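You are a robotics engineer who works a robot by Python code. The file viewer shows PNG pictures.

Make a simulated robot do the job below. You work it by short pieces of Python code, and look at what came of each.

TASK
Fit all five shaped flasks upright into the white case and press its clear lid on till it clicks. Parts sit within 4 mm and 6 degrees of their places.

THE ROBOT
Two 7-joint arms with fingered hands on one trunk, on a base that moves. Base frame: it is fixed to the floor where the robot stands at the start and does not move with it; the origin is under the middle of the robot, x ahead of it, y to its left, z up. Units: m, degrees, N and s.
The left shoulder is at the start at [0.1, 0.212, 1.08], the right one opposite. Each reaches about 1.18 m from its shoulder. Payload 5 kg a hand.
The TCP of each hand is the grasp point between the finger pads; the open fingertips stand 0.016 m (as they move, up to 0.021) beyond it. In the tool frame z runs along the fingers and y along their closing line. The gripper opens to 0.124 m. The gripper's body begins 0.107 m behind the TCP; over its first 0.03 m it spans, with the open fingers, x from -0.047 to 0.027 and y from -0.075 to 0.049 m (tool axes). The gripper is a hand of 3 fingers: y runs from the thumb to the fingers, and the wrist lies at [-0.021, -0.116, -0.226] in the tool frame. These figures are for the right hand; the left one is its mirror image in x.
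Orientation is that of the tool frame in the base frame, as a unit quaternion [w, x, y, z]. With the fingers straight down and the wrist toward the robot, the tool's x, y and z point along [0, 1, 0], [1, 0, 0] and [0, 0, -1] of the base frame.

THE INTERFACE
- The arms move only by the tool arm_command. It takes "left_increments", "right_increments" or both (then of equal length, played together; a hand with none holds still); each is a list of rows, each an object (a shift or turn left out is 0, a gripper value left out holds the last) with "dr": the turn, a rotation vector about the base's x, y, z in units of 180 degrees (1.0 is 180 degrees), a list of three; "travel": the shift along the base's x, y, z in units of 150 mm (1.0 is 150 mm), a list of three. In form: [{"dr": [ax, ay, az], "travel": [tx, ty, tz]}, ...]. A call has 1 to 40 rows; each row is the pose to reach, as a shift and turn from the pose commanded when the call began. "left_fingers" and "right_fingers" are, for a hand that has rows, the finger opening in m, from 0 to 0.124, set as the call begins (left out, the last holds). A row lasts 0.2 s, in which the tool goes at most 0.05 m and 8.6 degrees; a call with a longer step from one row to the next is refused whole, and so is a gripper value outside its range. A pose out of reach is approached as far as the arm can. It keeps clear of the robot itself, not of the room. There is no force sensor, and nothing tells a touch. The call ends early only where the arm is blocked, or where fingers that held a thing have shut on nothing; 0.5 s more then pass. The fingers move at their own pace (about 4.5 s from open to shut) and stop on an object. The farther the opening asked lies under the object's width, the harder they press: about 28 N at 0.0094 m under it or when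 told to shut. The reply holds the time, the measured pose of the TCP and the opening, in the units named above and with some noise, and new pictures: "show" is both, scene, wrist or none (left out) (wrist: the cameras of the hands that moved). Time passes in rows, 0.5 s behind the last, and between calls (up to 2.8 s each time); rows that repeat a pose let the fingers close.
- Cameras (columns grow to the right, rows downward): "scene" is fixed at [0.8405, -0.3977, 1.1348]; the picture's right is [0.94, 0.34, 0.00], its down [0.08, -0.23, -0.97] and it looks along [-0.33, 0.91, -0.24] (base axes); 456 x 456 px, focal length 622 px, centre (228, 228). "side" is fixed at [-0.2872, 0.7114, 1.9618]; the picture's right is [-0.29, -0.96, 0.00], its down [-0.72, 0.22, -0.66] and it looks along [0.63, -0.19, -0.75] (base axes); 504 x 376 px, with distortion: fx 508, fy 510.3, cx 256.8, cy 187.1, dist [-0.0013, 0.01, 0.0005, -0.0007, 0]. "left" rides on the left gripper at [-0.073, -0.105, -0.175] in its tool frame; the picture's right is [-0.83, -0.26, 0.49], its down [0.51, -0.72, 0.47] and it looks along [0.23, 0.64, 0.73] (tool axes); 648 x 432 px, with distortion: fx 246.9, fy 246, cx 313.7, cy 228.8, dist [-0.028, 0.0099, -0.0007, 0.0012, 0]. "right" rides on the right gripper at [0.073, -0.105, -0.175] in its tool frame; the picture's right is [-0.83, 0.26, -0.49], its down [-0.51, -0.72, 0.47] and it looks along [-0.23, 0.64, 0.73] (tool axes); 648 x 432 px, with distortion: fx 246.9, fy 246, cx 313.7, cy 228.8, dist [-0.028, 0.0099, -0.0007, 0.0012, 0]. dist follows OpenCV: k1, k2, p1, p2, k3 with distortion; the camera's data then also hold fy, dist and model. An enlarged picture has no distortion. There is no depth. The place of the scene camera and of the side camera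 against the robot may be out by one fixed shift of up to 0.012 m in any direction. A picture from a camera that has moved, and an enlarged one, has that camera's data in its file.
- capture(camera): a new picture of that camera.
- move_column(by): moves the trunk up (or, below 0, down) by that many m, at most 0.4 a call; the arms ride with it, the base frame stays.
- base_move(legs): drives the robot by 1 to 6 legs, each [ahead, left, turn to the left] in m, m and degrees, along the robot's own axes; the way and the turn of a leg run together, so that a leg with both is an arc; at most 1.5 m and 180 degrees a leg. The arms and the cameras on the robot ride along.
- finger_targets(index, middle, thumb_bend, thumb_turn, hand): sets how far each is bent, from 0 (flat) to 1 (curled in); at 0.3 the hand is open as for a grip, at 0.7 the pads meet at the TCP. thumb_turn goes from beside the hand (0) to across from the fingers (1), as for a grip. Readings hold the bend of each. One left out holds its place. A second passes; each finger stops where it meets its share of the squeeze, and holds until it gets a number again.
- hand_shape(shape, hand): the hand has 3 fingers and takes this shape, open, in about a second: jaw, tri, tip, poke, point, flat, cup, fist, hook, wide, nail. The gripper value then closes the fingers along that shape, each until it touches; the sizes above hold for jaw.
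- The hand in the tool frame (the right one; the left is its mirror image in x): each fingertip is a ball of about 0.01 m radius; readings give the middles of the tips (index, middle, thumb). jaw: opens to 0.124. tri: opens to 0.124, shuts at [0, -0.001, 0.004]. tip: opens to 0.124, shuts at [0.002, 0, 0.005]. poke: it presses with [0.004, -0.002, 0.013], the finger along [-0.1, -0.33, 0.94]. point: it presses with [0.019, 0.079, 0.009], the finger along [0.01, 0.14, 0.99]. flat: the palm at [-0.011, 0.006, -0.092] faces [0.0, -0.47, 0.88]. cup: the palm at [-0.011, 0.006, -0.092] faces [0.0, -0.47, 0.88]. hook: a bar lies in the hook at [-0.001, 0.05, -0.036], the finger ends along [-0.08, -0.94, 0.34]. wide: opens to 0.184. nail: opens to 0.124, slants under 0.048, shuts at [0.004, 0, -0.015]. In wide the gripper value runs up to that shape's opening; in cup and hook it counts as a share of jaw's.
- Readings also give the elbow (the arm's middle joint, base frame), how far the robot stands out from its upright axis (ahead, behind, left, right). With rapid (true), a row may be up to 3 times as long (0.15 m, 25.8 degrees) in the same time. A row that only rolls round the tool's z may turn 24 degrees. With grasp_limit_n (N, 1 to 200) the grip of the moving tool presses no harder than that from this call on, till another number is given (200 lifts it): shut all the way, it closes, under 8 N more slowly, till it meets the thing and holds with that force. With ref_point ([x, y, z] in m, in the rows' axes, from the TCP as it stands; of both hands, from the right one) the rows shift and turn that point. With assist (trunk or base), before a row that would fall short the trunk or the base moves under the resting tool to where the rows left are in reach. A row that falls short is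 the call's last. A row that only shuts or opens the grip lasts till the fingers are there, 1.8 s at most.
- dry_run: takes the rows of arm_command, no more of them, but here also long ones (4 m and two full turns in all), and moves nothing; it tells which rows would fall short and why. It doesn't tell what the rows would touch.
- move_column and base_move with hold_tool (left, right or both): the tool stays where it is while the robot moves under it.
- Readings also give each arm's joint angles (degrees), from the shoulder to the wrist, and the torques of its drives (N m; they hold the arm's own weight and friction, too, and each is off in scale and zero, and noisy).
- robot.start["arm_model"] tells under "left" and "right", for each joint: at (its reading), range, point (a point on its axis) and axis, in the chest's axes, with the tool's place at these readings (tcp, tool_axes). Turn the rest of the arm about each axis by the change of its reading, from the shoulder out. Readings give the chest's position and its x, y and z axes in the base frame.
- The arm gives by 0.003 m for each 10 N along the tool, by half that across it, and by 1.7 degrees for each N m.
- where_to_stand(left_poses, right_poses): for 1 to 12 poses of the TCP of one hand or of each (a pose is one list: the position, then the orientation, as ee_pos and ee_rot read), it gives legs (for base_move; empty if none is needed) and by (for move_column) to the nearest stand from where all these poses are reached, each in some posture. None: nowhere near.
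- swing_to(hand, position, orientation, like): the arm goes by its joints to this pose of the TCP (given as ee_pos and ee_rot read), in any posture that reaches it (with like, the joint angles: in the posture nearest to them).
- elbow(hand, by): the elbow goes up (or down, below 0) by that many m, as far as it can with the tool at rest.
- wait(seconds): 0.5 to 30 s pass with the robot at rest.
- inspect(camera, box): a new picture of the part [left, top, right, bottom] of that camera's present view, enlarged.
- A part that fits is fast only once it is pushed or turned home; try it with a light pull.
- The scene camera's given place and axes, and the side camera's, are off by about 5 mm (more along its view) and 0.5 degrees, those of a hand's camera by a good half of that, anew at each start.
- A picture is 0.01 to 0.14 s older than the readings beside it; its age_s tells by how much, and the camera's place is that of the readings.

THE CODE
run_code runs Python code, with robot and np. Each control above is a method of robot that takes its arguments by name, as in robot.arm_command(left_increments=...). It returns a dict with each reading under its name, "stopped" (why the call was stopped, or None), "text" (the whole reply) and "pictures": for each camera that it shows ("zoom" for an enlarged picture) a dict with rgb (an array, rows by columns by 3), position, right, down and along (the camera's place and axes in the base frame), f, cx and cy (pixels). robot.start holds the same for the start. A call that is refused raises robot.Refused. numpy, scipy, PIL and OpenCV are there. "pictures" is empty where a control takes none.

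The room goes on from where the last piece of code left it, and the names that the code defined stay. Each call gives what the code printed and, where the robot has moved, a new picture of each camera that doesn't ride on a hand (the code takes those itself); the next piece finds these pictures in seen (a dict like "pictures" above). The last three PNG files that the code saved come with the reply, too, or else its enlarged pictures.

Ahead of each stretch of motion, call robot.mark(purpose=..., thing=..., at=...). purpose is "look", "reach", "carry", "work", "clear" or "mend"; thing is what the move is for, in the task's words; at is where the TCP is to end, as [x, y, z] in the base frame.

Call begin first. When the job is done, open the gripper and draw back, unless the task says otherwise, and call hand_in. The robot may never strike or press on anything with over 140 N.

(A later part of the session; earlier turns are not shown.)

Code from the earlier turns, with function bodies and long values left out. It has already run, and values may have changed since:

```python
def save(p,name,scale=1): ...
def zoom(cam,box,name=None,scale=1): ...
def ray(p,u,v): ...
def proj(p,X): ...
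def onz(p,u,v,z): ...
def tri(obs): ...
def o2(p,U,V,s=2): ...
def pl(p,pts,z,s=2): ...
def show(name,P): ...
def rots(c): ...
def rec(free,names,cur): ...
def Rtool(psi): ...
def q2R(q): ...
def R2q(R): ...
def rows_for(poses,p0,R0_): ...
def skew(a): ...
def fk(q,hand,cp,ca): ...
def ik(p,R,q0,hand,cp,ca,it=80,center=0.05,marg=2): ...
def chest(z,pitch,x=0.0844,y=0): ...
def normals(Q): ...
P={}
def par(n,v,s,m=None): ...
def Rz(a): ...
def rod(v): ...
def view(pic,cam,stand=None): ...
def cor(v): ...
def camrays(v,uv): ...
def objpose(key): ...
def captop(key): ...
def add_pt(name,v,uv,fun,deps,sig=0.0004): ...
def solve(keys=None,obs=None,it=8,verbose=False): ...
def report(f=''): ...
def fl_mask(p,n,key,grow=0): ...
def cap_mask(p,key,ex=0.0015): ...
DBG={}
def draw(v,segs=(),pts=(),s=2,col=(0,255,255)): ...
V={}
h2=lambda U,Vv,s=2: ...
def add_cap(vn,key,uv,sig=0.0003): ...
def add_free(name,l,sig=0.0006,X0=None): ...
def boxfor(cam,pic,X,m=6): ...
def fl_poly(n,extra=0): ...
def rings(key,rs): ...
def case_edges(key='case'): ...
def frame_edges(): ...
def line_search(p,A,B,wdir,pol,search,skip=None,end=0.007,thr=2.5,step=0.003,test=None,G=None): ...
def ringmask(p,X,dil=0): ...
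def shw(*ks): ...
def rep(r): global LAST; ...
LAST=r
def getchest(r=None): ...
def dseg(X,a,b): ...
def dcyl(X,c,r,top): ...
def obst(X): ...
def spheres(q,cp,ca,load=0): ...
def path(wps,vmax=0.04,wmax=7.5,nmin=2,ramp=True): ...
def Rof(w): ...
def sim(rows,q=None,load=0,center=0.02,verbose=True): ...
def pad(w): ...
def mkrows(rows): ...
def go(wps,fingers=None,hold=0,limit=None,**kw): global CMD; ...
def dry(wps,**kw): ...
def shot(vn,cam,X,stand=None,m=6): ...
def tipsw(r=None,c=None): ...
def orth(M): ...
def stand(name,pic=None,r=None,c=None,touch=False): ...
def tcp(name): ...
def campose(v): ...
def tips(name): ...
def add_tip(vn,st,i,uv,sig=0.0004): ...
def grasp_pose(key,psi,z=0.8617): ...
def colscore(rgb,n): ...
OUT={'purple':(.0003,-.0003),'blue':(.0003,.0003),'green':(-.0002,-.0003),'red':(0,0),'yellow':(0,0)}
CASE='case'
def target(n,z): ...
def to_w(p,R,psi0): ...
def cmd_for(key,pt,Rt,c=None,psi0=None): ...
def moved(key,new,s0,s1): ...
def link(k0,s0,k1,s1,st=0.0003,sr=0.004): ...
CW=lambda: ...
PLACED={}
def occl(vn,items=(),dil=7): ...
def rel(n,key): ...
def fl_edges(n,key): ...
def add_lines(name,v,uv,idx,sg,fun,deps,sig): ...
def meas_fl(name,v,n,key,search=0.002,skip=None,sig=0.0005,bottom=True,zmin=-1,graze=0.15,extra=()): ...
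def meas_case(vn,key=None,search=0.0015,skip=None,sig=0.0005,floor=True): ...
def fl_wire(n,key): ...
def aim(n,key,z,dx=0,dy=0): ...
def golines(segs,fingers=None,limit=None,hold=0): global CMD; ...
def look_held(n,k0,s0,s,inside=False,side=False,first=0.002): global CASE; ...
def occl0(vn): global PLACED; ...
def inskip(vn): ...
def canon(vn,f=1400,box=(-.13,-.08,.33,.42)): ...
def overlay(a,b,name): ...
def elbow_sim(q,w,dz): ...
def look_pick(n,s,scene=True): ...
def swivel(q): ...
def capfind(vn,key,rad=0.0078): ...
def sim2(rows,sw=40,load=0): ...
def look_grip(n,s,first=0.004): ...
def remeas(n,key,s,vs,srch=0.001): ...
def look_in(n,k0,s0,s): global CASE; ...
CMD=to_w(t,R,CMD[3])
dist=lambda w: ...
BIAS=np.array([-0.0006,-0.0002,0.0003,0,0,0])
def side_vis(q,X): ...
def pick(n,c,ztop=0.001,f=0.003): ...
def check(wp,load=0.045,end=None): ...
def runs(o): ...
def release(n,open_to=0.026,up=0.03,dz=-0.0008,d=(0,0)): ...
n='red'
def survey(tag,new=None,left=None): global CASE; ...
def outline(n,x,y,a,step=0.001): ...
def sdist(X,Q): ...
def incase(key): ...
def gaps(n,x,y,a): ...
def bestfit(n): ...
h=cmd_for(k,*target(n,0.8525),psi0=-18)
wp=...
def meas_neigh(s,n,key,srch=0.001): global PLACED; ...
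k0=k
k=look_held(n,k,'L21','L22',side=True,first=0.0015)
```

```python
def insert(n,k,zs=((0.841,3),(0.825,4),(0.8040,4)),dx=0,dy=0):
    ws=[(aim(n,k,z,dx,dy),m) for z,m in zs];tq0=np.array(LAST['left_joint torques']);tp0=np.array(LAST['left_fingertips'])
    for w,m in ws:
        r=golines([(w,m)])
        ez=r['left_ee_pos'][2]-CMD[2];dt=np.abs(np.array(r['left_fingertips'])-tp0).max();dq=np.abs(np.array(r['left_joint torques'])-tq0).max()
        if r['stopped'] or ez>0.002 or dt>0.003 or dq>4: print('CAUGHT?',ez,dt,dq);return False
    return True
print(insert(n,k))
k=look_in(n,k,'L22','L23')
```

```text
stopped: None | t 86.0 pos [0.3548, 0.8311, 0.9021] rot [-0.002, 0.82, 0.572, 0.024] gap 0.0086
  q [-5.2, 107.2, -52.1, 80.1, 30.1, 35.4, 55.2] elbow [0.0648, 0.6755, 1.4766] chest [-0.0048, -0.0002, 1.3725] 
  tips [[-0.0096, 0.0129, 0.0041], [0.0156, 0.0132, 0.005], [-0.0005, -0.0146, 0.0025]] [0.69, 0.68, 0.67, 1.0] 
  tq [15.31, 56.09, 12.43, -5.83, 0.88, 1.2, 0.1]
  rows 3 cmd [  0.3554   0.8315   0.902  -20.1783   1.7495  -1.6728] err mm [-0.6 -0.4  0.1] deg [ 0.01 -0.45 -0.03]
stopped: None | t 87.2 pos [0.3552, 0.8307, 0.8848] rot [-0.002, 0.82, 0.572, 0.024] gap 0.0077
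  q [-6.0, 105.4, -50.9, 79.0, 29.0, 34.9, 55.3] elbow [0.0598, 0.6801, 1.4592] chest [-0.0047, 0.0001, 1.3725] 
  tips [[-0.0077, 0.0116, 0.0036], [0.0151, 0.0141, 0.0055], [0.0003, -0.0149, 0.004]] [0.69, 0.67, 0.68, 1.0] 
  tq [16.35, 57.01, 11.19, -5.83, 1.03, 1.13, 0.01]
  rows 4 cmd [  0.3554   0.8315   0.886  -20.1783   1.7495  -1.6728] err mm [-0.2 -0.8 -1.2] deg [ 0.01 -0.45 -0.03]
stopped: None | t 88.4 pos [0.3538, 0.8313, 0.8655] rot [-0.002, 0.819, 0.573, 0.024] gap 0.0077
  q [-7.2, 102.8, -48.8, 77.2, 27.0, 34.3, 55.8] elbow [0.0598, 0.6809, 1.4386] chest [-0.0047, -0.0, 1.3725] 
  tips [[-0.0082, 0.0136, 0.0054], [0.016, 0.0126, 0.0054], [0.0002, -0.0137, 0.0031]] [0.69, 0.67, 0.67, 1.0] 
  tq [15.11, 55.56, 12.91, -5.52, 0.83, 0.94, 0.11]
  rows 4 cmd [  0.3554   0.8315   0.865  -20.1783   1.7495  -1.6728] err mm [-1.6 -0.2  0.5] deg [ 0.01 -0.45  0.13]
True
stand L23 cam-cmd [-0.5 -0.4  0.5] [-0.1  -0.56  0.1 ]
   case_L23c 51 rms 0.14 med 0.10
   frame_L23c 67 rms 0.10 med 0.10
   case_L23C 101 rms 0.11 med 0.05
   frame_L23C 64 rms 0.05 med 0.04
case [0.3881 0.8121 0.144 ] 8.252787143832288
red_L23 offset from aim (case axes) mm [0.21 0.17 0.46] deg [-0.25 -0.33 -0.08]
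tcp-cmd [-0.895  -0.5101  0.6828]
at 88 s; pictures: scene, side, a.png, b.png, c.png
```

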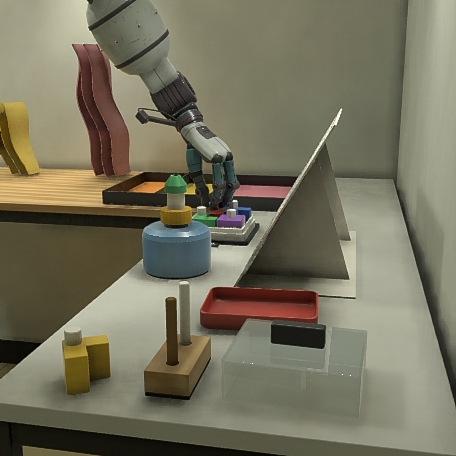

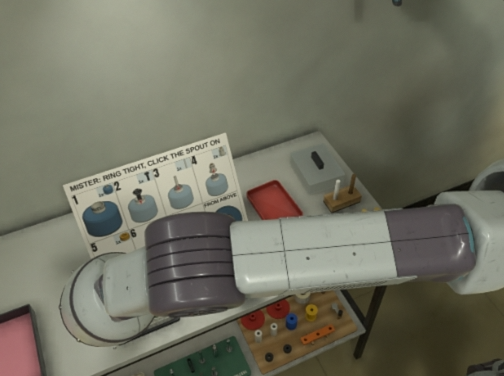

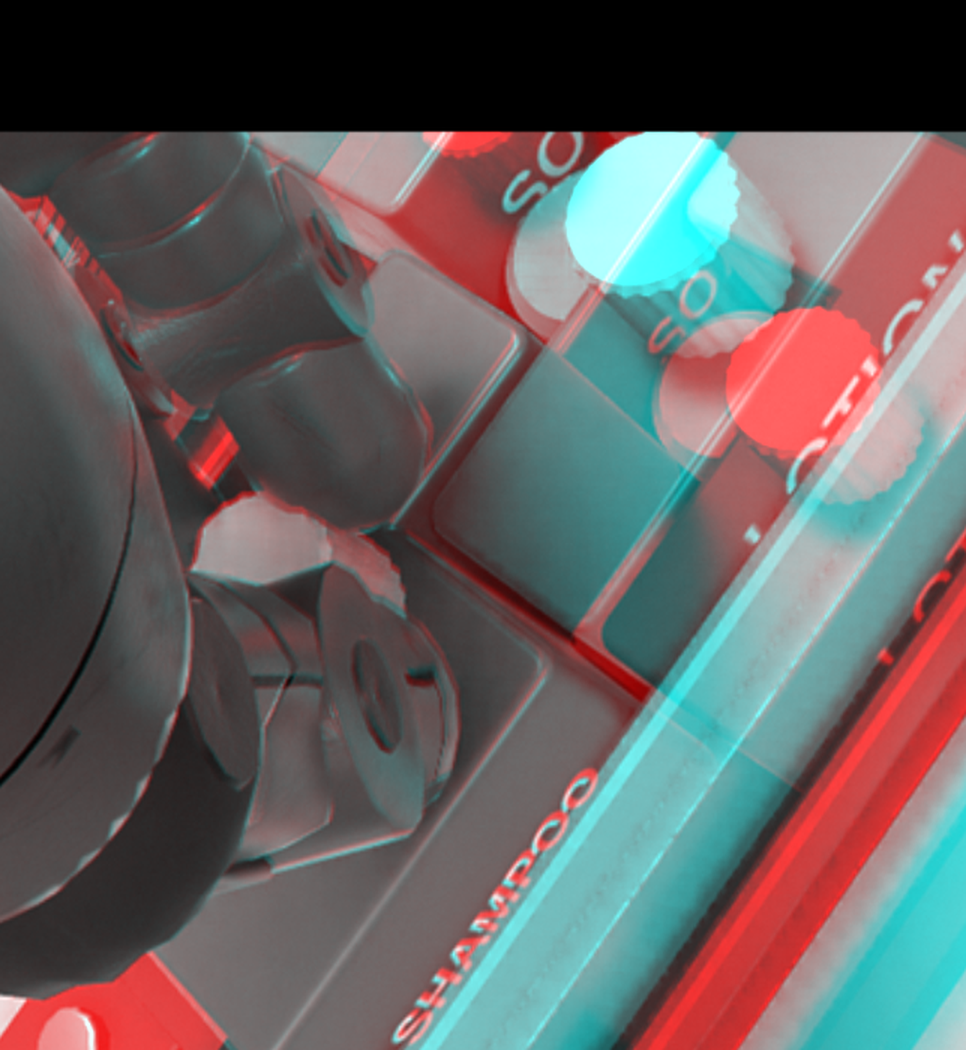

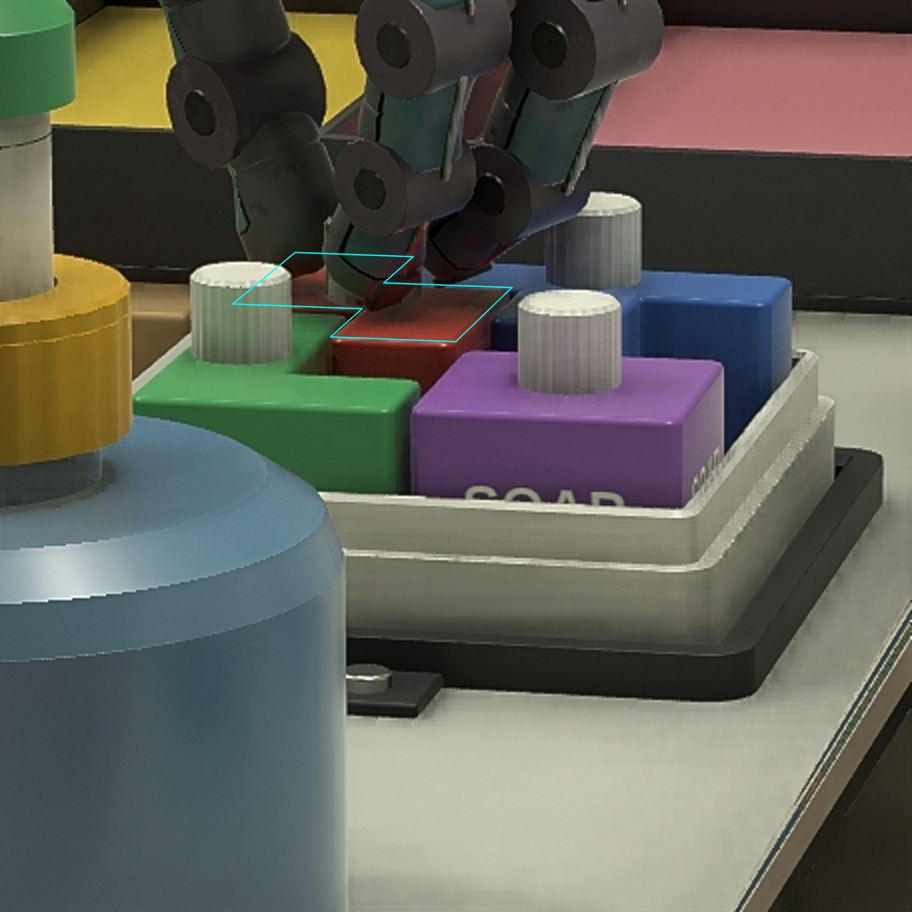

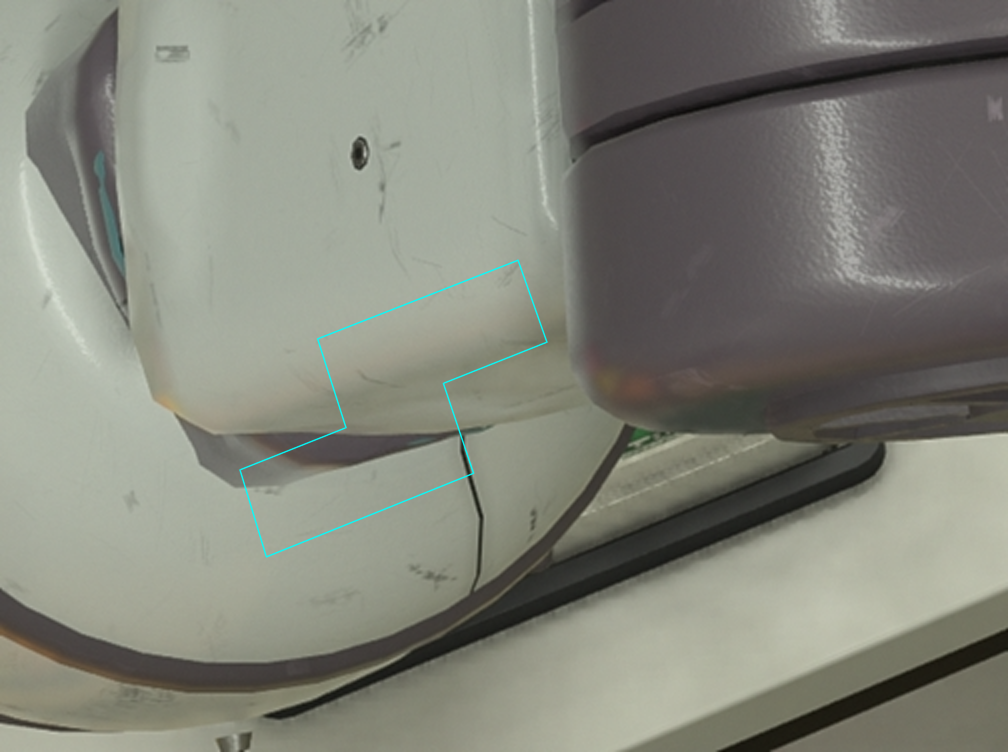

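```python
r=release('red',open_to=0.024,dz=-0.0003)
n='yellow';g=grasp_pose(n,-120,0.8605)-BIAS
w1=[CMD+[0,0,.05,-2,0,0],[0.41,0.72,1.03,-42,0,0],[0.46,0.48,1.04,-80,0,0],g+[0.0,0.03,.12,8,0,0],g+[0,0,.035,0,0,0]]
ok=check(w1,0,end=g)
```

```text
stopped: None | t 91.1 pos [0.3557, 0.8299, 0.8958] rot [-0.002, 0.819, 0.573, 0.024] gap 0.0249
  q [-7.2, 106.8, -50.7, 79.6, 31.2, 35.4, 54.2] elbow [0.0713, 0.6776, 1.469] chest [-0.0045, -0.0005, 1.3723] 
  tips [[-0.0073, 0.0221, 0.005], [0.0165, 0.022, 0.0051], [0.0005, -0.0237, 0.004]] [0.62, 0.62, 0.62, 1.0] 
  tq [16.52, 55.35, 11.28, -5.91, 0.91, 1.14, 0.15]
  rows 6 cmd [  0.3554   0.8315   0.8947 -20.1783   1.7495  -1.6728] err mm [ 0.3 -1.6  1.1] deg [ 0.01 -0.45  0.13]
25 rows; margin 4 err 0.0000 {'card': (0.112, 'hand3', 0), 'mister': (0.056, 'hand1', 9), 'rods': (0.074, 'hand2', 24), 'wall': (0.272, 'f55', 24)} q [-62. 143.  30. 112. -29.  31.  73.] elbow [0.4  0.49 1.46]
swivel 45 {'card': (0.112, 'hand3', 0), 'mister': (0.056, 'hand1', 9), 'rods': (0.071, 'hand2', 24), 'wall': (0.271, 'w6a', 23)}
every row is in reach
at 91 s; pictures: scene, side
```

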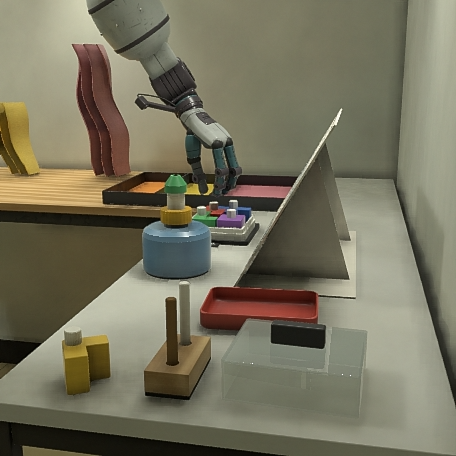

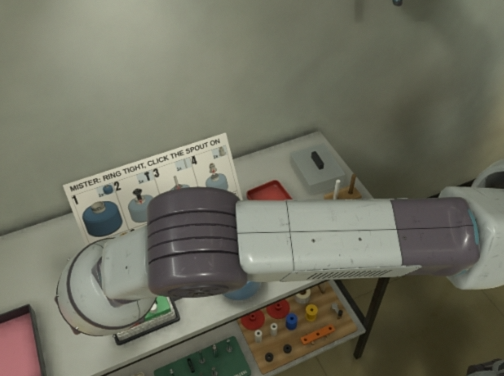

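```python
pb=target('yellow',0.866)[0];pc=P[CASE]
w2=[g,g+[0,.02,.12,5,0,0],[0.49,0.50,1.06,-60,0,0],[0.44,0.73,1.05,-5,0,0],[pb[0],pb[1],.96,30,0,0],[pb[0],pb[1],.864,30,0,0]]
w3=[[pb[0],pb[1],.96,30,0,0],[0.47,0.6,1.04,-5,0,0],[0.58,0.36,1.03,-50,0,0],[0.70,0.22,.96,-85,0,0],[0.70,0.22,.865,-85,0,0]]
w4=[[0.69,0.23,1.0,-80,0,0],[0.53,0.42,1.08,-50,0,0],[0.44,0.65,1.08,-20,0,0],[pc[0],pc[1],.97,8,0,0],[pc[0],pc[1],.88,8,0,0]]
allw=[pad(w) for w in w1+w2+w3+w4]
print(robot.dry_run(left_increments=mkrows(allw))['text'].split('\n')[0])
q=None;c0=CMD
for ww in(w1,w2,w3,w4): q=sim(path([c0]+[pad(w) for w in ww]),q);c0=pad(ww[-1])
```

```text
left hand would fall short: row 16 (row 16: joint 1, 2 at its end (1 is at the shoulder); short by 0.033 m and 0.0 degrees; another posture of the arm reaches the last pose; with assist the robot looks for a place from which the rows are in reach)
25 rows; margin 4 err 0.0000 {'card': (0.112, 'hand3', 0), 'mister': (0.056, 'hand1', 9), 'rods': (0.074, 'hand2', 24), 'wall': (0.272, 'f55', 24)} q [-62. 143.  30. 112. -29.  31.  73.] elbow [0.4  0.49 1.46]
31 rows; margin 2 err 0.0052 {'card': (0.032, 'hand3', 30), 'mister': (0.089, 'hand0', 15), 'rods': (0.067, 'hand5', 1), 'wall': (0.267, 'f55', 1)} q [-11. 104. -37.  90.  10.  -9. 116.] elbow [0.08 0.68 1.45]
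26 rows; margin 2 err 0.0848 {'card': (0.037, 'hand3', 0), 'mister': (0.065, 'hand0', 10), 'rods': (0.115, 'hand1', 22), 'wall': (0.075, 'w6b', 25)} q [-64. 145.  28.  79.   3.  35.  70.] elbow [0.41 0.47 1.45]
27 rows; margin 2 err 0.0725 {'card': (0.07, 'hand3', 26), 'mister': (0.102, 'hand0', 14), 'rods': (0.11, 'hand1', 2), 'wall': (0.078, 'w6b', 0)} q [ 27. 102. -70.  89.  -6.   8. 106.] elbow [0.01 0.69 1.44]
at 91 s; pictures: scene, side
```

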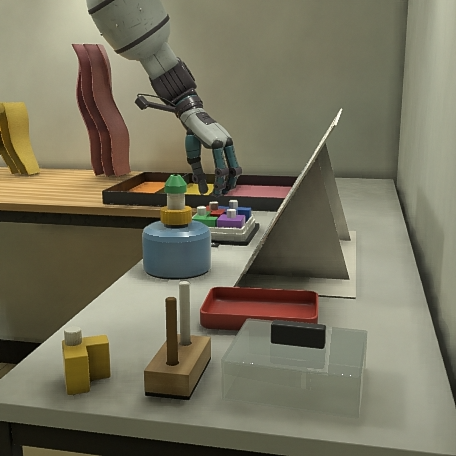

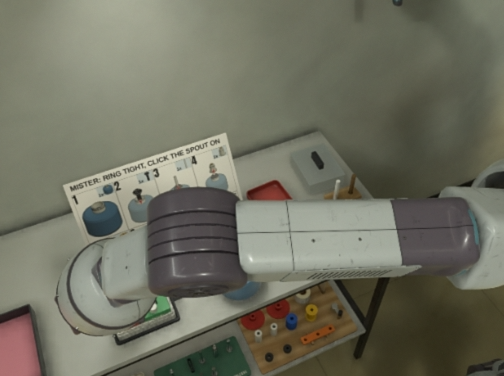

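```python
for dz in(-.1,-.15,-.2,-.25,-.3):
    q=elbow_sim(LAST['left_joint angles'],CMD,dz);print(dz,q.round(0))
for dz in(-.15,-.28):
    q=elbow_sim(LAST['left_joint angles'],CMD,dz);c0=CMD;print(dz)
    for ww in(w1,w2,w3,w4): q=sim(path([c0]+[pad(w) for w in ww]),q);c0=pad(ww[-1])
print('later')
q=None;c0=CMD
for ww in(w1,w2): q=sim(path([c0]+[pad(w) for w in ww]),q,verbose=False);c0=pad(ww[-1])
q=elbow_sim(q,c0,-.28);print(q.round(0))
for ww in(w3,w4): q=sim(path([c0]+[pad(w) for w in ww]),q);c0=pad(ww[-1])
```

```text
-0.1 [  87.  103. -115.   79.  -30.   36.   96.]
-0.15 [ 114.  107. -130.   79.  -48.   41.  106.]
-0.2 [ 130.  112. -136.   79.  -62.   47.  113.]
-0.25 [ 141.  117. -137.   79.  -73.   54.  117.]
-0.3 [ 151.  122. -137.   79.  -83.   62.  119.]
-0.15
25 rows; margin 21 err 0.0000 {'card': (0.112, 'hand3', 0), 'mister': (0.056, 'hand1', 9), 'rods': (0.074, 'hand2', 24), 'wall': (0.27, 'w6a', 24)} q [ 79.  56. -96. 112. -73.  59. 104.] elbow [0.29 0.59 1.26]
31 rows; margin 18 err 0.0000 {'card': (0.032, 'hand3', 30), 'mister': (0.089, 'hand0', 15), 'rods': (0.068, 'hand5', 1), 'wall': (0.27, 'w6a', 0)} q [-14. 105. -36.  90.   2.  -9. 126.] elbow [0.08 0.68 1.45]
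26 rows; margin 2 err 0.0848 {'card': (0.037, 'hand3', 0), 'mister': (0.065, 'hand0', 10), 'rods': (0.115, 'hand1', 22), 'wall': (0.075, 'w6b', 25)} q [-64. 145.  28.  79.   3.  35.  70.] elbow [0.41 0.47 1.45]
27 rows; margin 2 err 0.0725 {'card': (0.07, 'hand3', 26), 'mister': (0.102, 'hand0', 14), 'rods': (0.11, 'hand1', 2), 'wall': (0.078, 'w6b', 0)} q [ 27. 102. -70.  89.  -6.   8. 106.] elbow [0.01 0.69 1.44]
-0.28
25 rows; margin 11 err 0.0000 {'card': (0.112, 'hand3', 0), 'mister': (0.056, 'hand1', 9), 'rods': (0.074, 'hand2', 24), 'wall': (0.27, 'w6a', 24)} q [  83.   55. -101.  112.  -71.   57.  103.] elbow [0.3  0.59 1.27]
31 rows; margin 17 err 0.0000 {'card': (0.032, 'hand3', 30), 'mister': (0.089, 'hand0', 15), 'rods': (0.068, 'hand5', 1), 'wall': (0.271, 'w6a', 1)} q [-14. 105. -36.  90.   2.  -9. 126.] elbow [0.08 0.68 1.45]
26 rows; margin 2 err 0.0848 {'card': (0.037, 'hand3', 0), 'mister': (0.065, 'hand0', 10), 'rods': (0.115, 'hand1', 22), 'wall': (0.075, 'w6b', 25)} q [-64. 145.  28.  79.   3.  35.  70.] elbow [0.41 0.47 1.45]
27 rows; margin 2 err 0.0725 {'card': (0.07, 'hand3', 26), 'mister': (0.102, 'hand0', 14), 'rods': (0.11, 'hand1', 2), 'wall': (0.078, 'w6b', 0)} q [ 27. 102. -70.  89.  -6.   8. 106.] elbow [0.01 0.69 1.44]
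later
[ 129.  106. -145.   90.   57.  -31.   37.]
26 rows; margin 15 err 0.0000 {'card': (0.037, 'hand3', 0), 'mister': (0.065, 'hand0', 10), 'rods': (0.108, 'hand3', 25), 'wall': (0.084, 'w6b', 21)} q [ 75.  47. -86.  78. 112. -54. -69.] elbow [0.34 0.54 1.23]
27 rows; margin 29 err 0.0000 {'card': (0.054, 'f55', 0), 'mister': (0.102, 'hand0', 14), 'rods': (0.108, 'hand3', 0), 'wall': (0.086, 'w6b', 1)} q [  77.  102. -107.   89.  118.  -14.  -27.] elbow [-0.05  0.69  1.38]
at 91 s; pictures: none, as the robot has not moved
```

```python
g=grasp_pose(n,-115,0.8605)-BIAS
w1=[CMD+[0,0,.05,-2,0,0],[0.41,0.72,1.03,-42,0,0],[0.46,0.48,1.04,-80,0,0],g+[0.0,0.03,.12,8,0,0],g+[0,0,.035,0,0,0]]
assert check(w1,0,end=g)
robot.mark(purpose='reach',thing='yellow flask',at=g[:3].round(3).tolist())
r=go(w1,hold=2,fingers=0.034);print([l for l in LAST['text'].split('\n') if 'reach' in l])
c=look_pick(n,'L24')
survey('E','red')
save(draw(V['L24p'],[fl_wire(n,n)],[proj(cor(V['L24p']),tips('L24')),DBG['e_yellow_L24p']]),'a.png')
```

```text
25 rows; margin 5 err 0.0000 {'card': (0.112, 'hand3', 0), 'mister': (0.056, 'hand1', 9), 'rods': (0.077, 'hand2', 24), 'wall': (0.278, 'f55', 24)} q [-61. 142.  28. 113. -27.  28.  75.] elbow [0.39 0.49 1.47]
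swivel 45 {'card': (0.112, 'hand3', 0), 'mister': (0.056, 'hand1', 9), 'rods': (0.075, 'hand2', 24), 'wall': (0.278, 'w6a', 24)}
every row is in reach
stopped: None | t 96.6 pos [0.4564, 0.1504, 0.894] rot [0.003, 0.977, -0.214, -0.001] gap 0.0326
  q [-59.2, 145.3, 24.8, 113.2, -17.4, 26.4, 67.4] elbow [0.4019, 0.4694, 1.4817] chest [-0.004, -0.0006, 1.372] 
  tips [[-0.0074, 0.0263, 0.0044], [0.0164, 0.0261, 0.0052], [-0.0005, -0.0287, 0.0037]] [0.59, 0.59, 0.6, 1.0] 
  tq [48.14, 5.25, 15.05, -0.52, 0.71, 0.79, 0.13]
  rows 27 cmd [   0.4557    0.1509    0.8952 -115.        0.        0.    ] err mm [ 0.7 -0.5 -1.2] deg [-0.31  0.19  0.29]
[]
stand L24 cam-cmd [-1.2 -1.7  0.5] [-0.33  0.26  0.31]
   e_yellow_L24p 42 rms 0.03 med 0.02
cap top in tool [ 0.0031 -0.0001  0.0353] tcp-cmd [-0.1364 -0.9834 -0.1527]
   e_purple_ES 27 rms 0.19 med 0.12
   e_blue_ES 40 rms 0.13 med 0.06
   e_green_ES 57 rms 0.30 med 0.17
   e_red_ES 38 rms 0.31 med 0.14
   cap_purple_E_in_EC 2 rms 0.13 med 0.11
   cap_blue_E_in_EC 2 rms 0.24 med 0.21
   cap_green_E_in_EC 2 rms 0.24 med 0.24
   cap_red_E_in_EC 2 rms 0.30 med 0.27
   case_ES 102 rms 0.13 med 0.16
   frame_ES 104 rms 0.07 med 0.05
   case_EC 112 rms 0.11 med 0.05
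   frame_EC 63 rms 0.05 med 0.03
case [0.3881 0.8123 0.1422] 8.147897878214089
purple_E_in offset from aim (case axes) mm [ 0.02  0.22 -0.14] deg [0.   0.   1.35]
blue_E_in offset from aim (case axes) mm [-0.98 -0.19 -0.14] deg [ 0.    0.   -1.16]
green_E_in offset from aim (case axes) mm [-0.31 -0.98 -0.14] deg [ 0.    0.   -0.04]
red_E_in offset from aim (case axes) mm [ 0.7   1.05 -0.14] deg [ 0.    0.   -0.38]
at 97 s; pictures: scene, side, d.png, e.png, a.png
```

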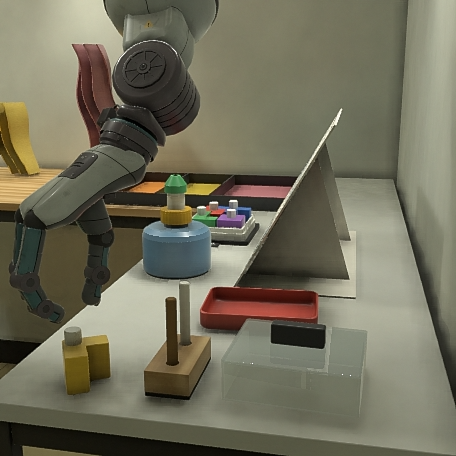

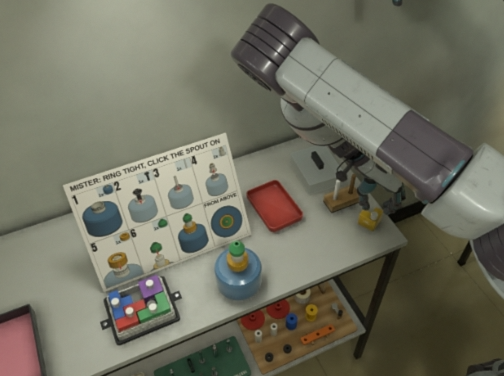

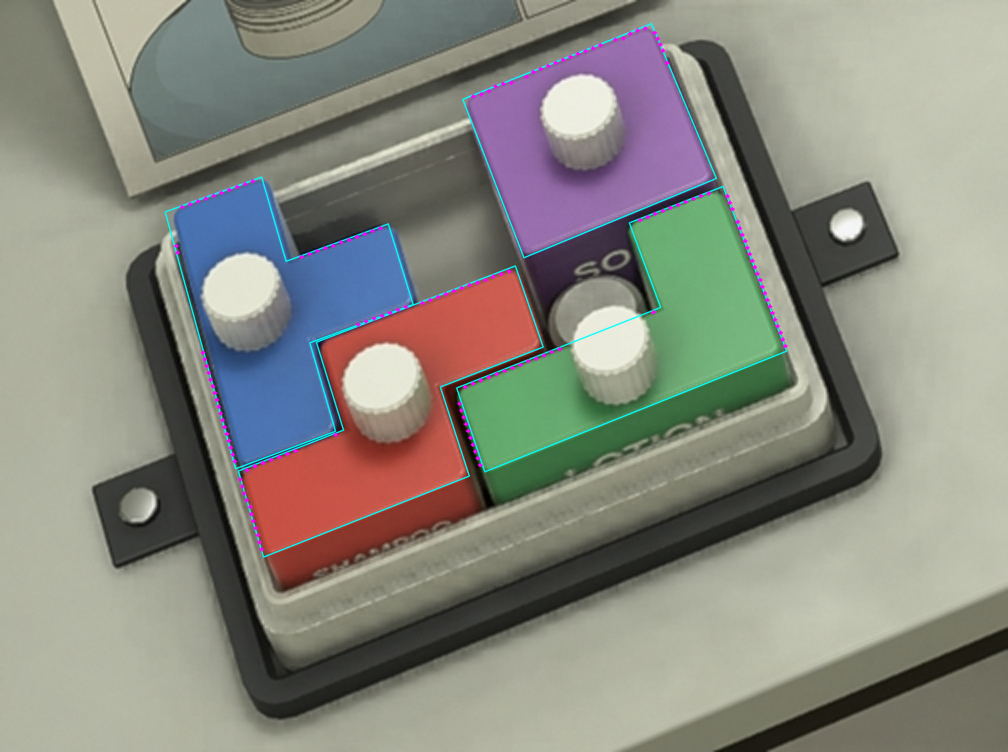

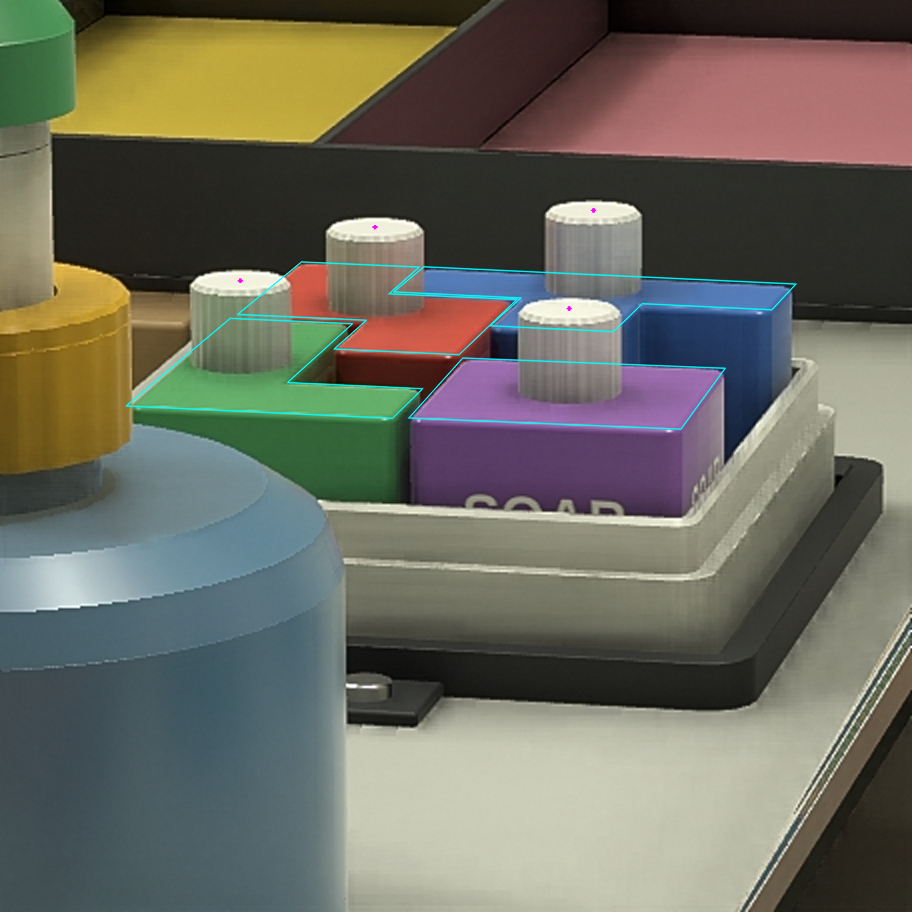

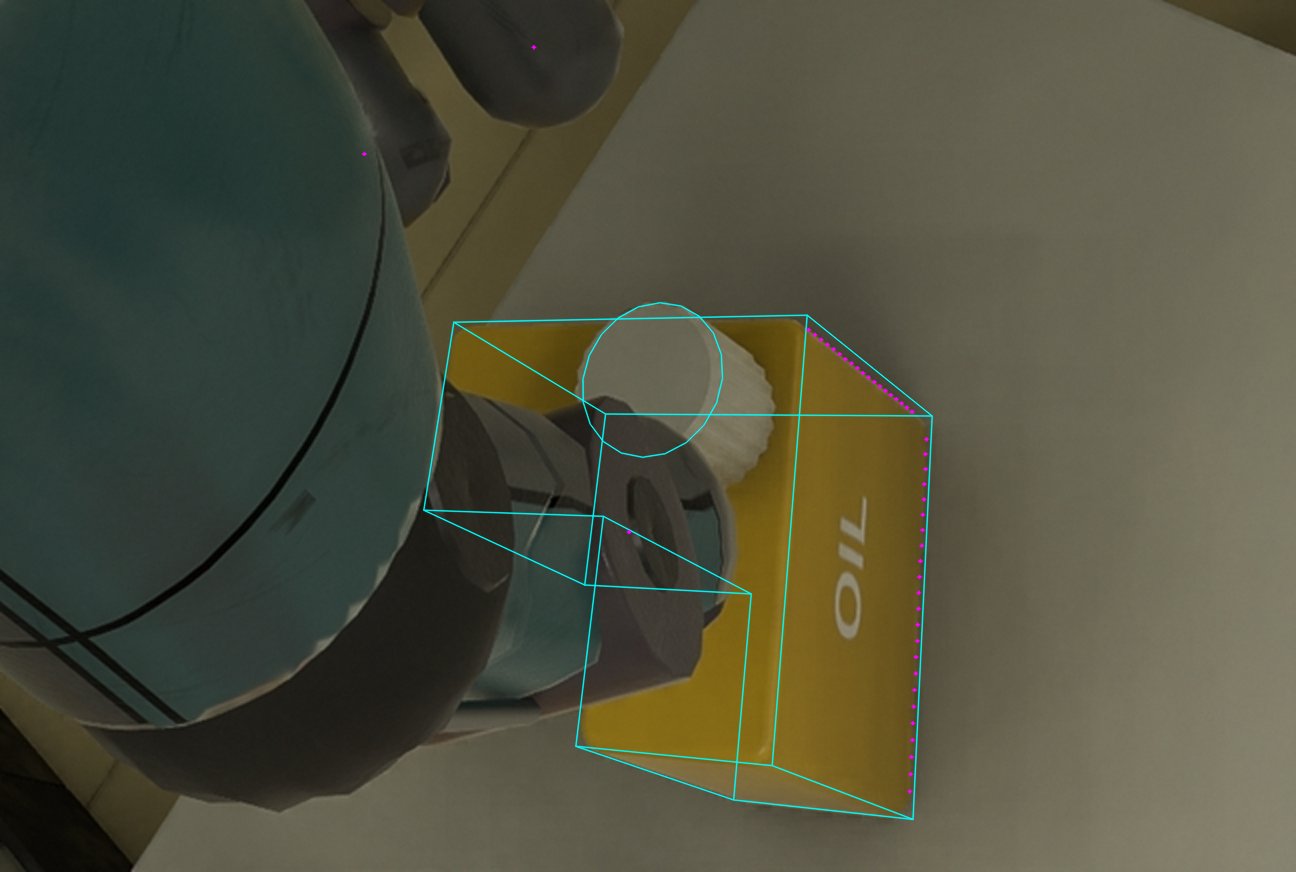

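```python
add_cap('L24p','yellow',h2(646,377),0.0002)
meas_fl('e_yellow_L24C',V['L24C'],'yellow','yellow',.001)
sd=solve(['yellow','off_yellow','v_L24']);shw('yellow','off_yellow');report('yellow')
t,R=tcp('L24');c=R.T@(captop(n)-t);print(c)
txt=robot.dry_run(left_increments=mkrows([CMD-[0,0,.037,0,0,0]]))['text'].split('\n')[0];print(txt);assert txt.startswith('every')
GO=np.array([0.0038,0.0010,0])
r=pick(n,c,ztop=0.0006)
k=look_grip(n,'L25');print(bestfit('yellow'))
```

```text
yellow [0.4586 0.1481 0.6652] +- [0.0002 0.0002 0.003 ] yaw 38.11
off_yellow [0.0001 0.0002] +- [0.0002 0.0002] yaw 0.01
   cap_yellow_c1 2 rms 0.11 med 0.08
   cap_yellow_s1 2 rms 0.40 med 0.33
   e_yellow_c1 47 rms 0.11 med 0.05
   e_yellow_s1 119 rms 0.16 med 0.07
   e_yellow_L24p 42 rms 0.05 med 0.03
   cap_yellow_L24p 2 rms 0.10 med 0.09
   e_yellow_L24C 51 rms 0.25 med 0.15
[0.0035 0.0001 0.0352]
every row is in reach
stopped: None | t 97.9 pos [0.4563, 0.1509, 0.8606] rot [0.003, 0.977, -0.214, -0.001] gap 0.0326
  q [-63.5, 145.6, 25.6, 110.6, -17.5, 25.3, 65.6] elbow [0.4109, 0.4701, 1.4518] chest [-0.0041, -0.0002, 1.372] 
  tips [[-0.0074, 0.0263, 0.0044], [0.0164, 0.0261, 0.0052], [-0.0005, -0.0287, 0.0037]] [0.59, 0.59, 0.6, 1.0] 
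  tq [48.82, 3.89, 15.34, 0.0, 0.72, 0.96, 0.04]
  rows 4 cmd [   0.4558    0.1518    0.8606 -115.        0.        0.    ] err mm [ 0.5 -0.9  0. ] deg [-0.31  0.19  0.29]
stopped: None | t 100.0 pos [0.4561, 0.1509, 0.8607] rot [0.003, 0.977, -0.214, -0.001] gap 0.0116
  q [-63.5, 145.6, 25.6, 110.6, -17.5, 25.3, 65.6] elbow [0.4109, 0.4701, 1.4518] chest [-0.0043, -0.0002, 1.372] 
  tips [[-0.0092, 0.0123, 0.0041], [0.0163, 0.0127, 0.0049], [-0.0012, -0.0149, 0.0027]] [0.7, 0.68, 0.66, 1.0] 
  tq [48.55, 4.33, 15.15, -0.21, 0.74, 0.99, 0.07]
  rows 1 cmd [   0.4558    0.1518    0.8606 -115.        0.        0.    ] err mm [ 0.3 -0.9  0.1] deg [-0.31  0.19  0.29]
stand L25 cam-cmd [-1.9  0.3  1.4] [-0.34  0.24  0.31]
[73, 74] [0.4585 0.1494 0.8002] [ 0.5363  0.7024 46.916 ] sd [0.2838 0.4029 0.2416 0.2927 0.3002 0.264 ]
   e_yellow_L25f 73 rms 0.15 med 0.13
   e_yellow_L25C 74 rms 0.13 med 0.07
cap in tool [0.0042 0.001  0.0008]
(np.float64(-0.04943210076698668), np.float64(0.0), np.float64(0.0), 0, {'far': np.float64(1.45), 'purple': np.float64(0.94), 'blue': np.float64(0.98), 'red': np.float64(1.43)})
at 100 s; pictures: scene, side, a.png, b.png
```

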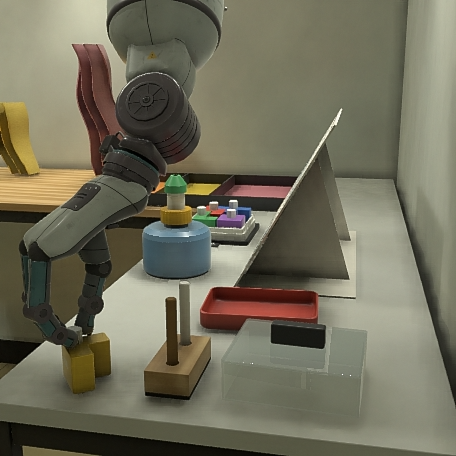

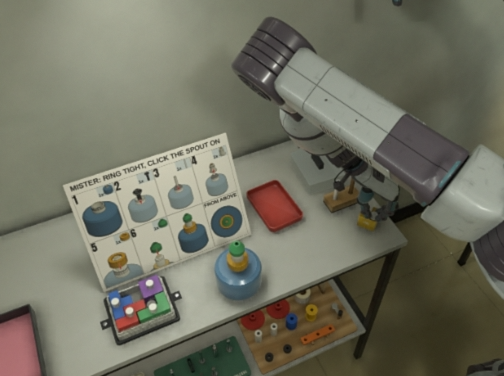

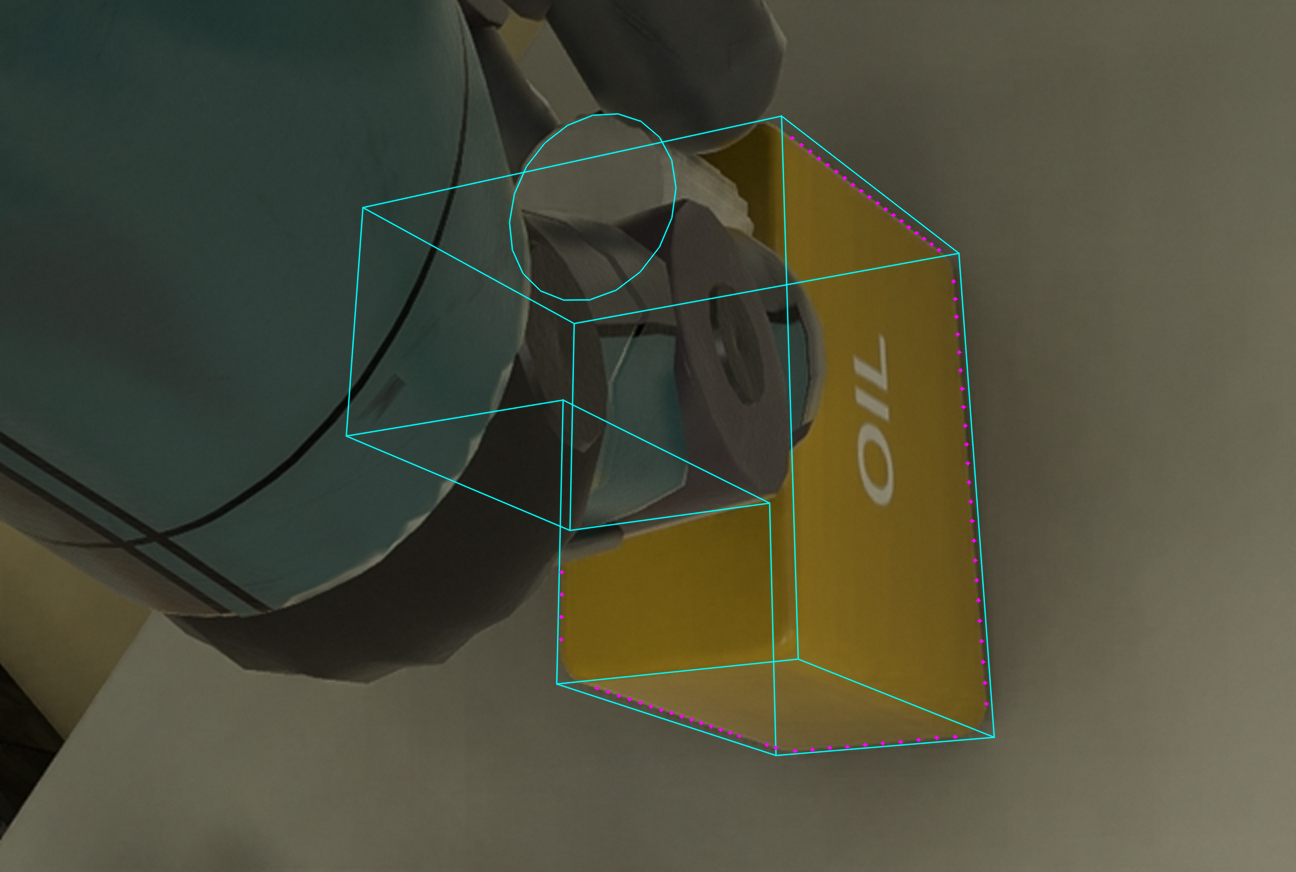

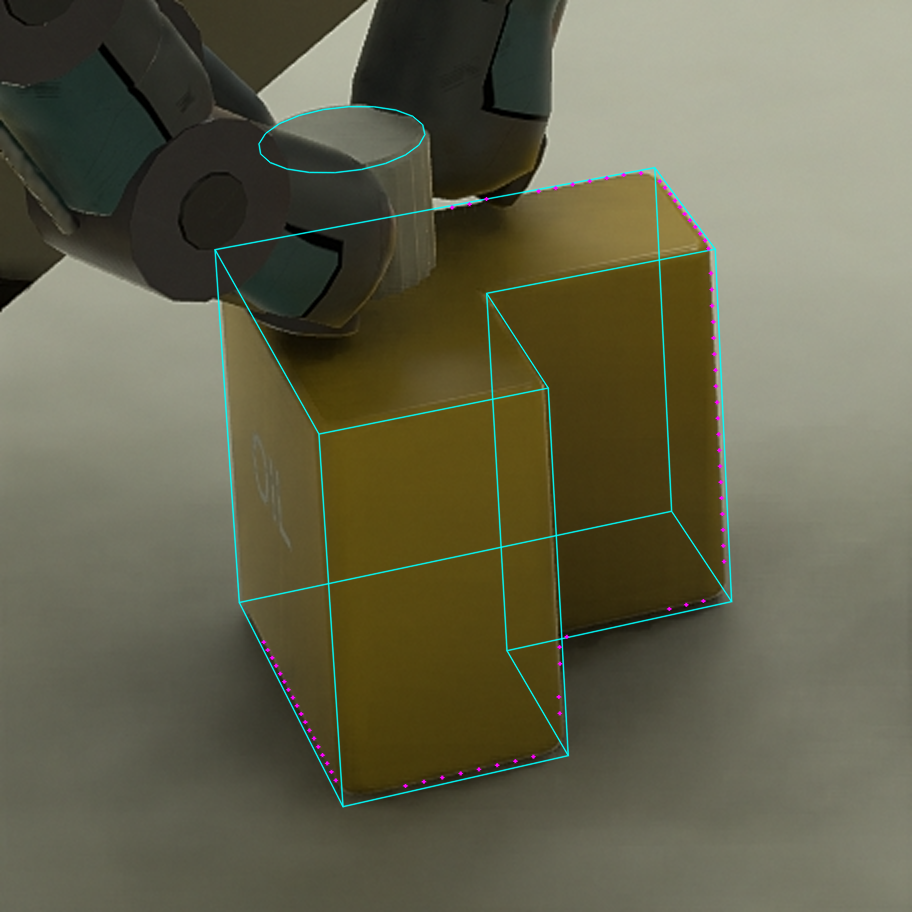

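```python
h=cmd_for(k,*target(n,0.853),psi0=26);print(h)
wp=[CMD+[0,0,.035,0,0,0],CMD+[0,.04,.12,6,0,0],[0.485,0.50,1.06,-60,0,0],[0.435,0.74,1.04,-5,h[4],h[5]],h+[0,0,.05,0,0,0],h]
if check(wp,load=.035,end=h-[0,0,.05,0,0,0]):
    robot.mark(purpose='carry',thing='yellow flask',at=[round(h[0],3),round(h[1],3),0.865])
    r=go(wp,hold=2);print([l for l in LAST['text'].split('\n') if 'reach' in l])
    k=look_held(n,k,'L25','L26',side=True,first=0.003)
    for vn,f in(('L26f','d'),('L26c','a'),('L26C','b')): save(draw(V[vn],[fl_wire(n,k)],[DBG.get('e_%s_%s'%(n,vn),[]),DBG.get('case_'+vn,[]),DBG.get('frame_'+vn,[])]),f+'.png')
```

```text
[ 0.4286  0.8131  0.9133 26.2319  0.858   0.2118]
28 rows; margin 2 err 0.0000 {'card': (0.048, 'load', 27), 'mister': (0.041, 'load', 14), 'rods': (0.073, 'hand5', 0), 'wall': (0.275, 'f55', 0)} q [ -4. 109. -43.  94.   7.  -7. 118.] elbow [0.07 0.67 1.49]
swivel 45 {'card': (0.048, 'load', 27), 'mister': (0.041, 'load', 14), 'rods': (0.073, 'hand5', 0), 'wall': (0.277, 'w6a', 2)}
every row is in reach
stopped: None | t 106.1 pos [0.4291, 0.8127, 0.9132] rot [-0.007, 0.528, 0.849, 0.009] gap 0.0101
  q [-2.8, 108.4, -44.0, 93.9, 16.4, -7.6, 107.5] elbow [0.0656, 0.6725, 1.4894] chest [-0.0077, 0.0003, 1.373] 
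  tips [[-0.0097, 0.0102, 0.0036], [0.0149, 0.0128, 0.0051], [-0.0009, -0.015, 0.0025]] [0.7, 0.68, 0.67, 1.0] 
  tq [19.46, 52.48, 15.55, -4.74, -0.22, -0.32, 0.12]
  rows 30 cmd [ 0.4286  0.8131  0.9133 26.2319  0.858   0.2118] err mm [ 0.5 -0.4 -0.1] deg [ 0.44 -0.08  0.01]
[]
stand L26 cam-cmd [0.2 0.7 0.8] [ 0.37 -0.24  0.01]
[66, 86, 54, (68, 93)] sd [0.0945 0.1231 0.0971 0.2501 0.2248 0.1703]
   e_yellow_L26f 66 rms 0.09 med 0.06
   e_yellow_L26C 86 rms 0.21 med 0.19
   e_yellow_L26S 54 rms 0.10 med 0.01
   case_L26c 68 rms 0.19 med 0.21
   frame_L26c 93 rms 0.28 med 0.13
case [0.3881 0.8123 0.1422] 8.147897878214089
yellow_L26 offset from aim (case axes) mm [ 0.08 -0.57 48.95] deg [-0.91  0.33 -1.43]
cap in tool [0.0043 0.0009 0.0002] tcp-cmd [-0.5057  0.6644 -0.1898]
at 106 s; pictures: scene, side, d.png, a.png, b.png
```

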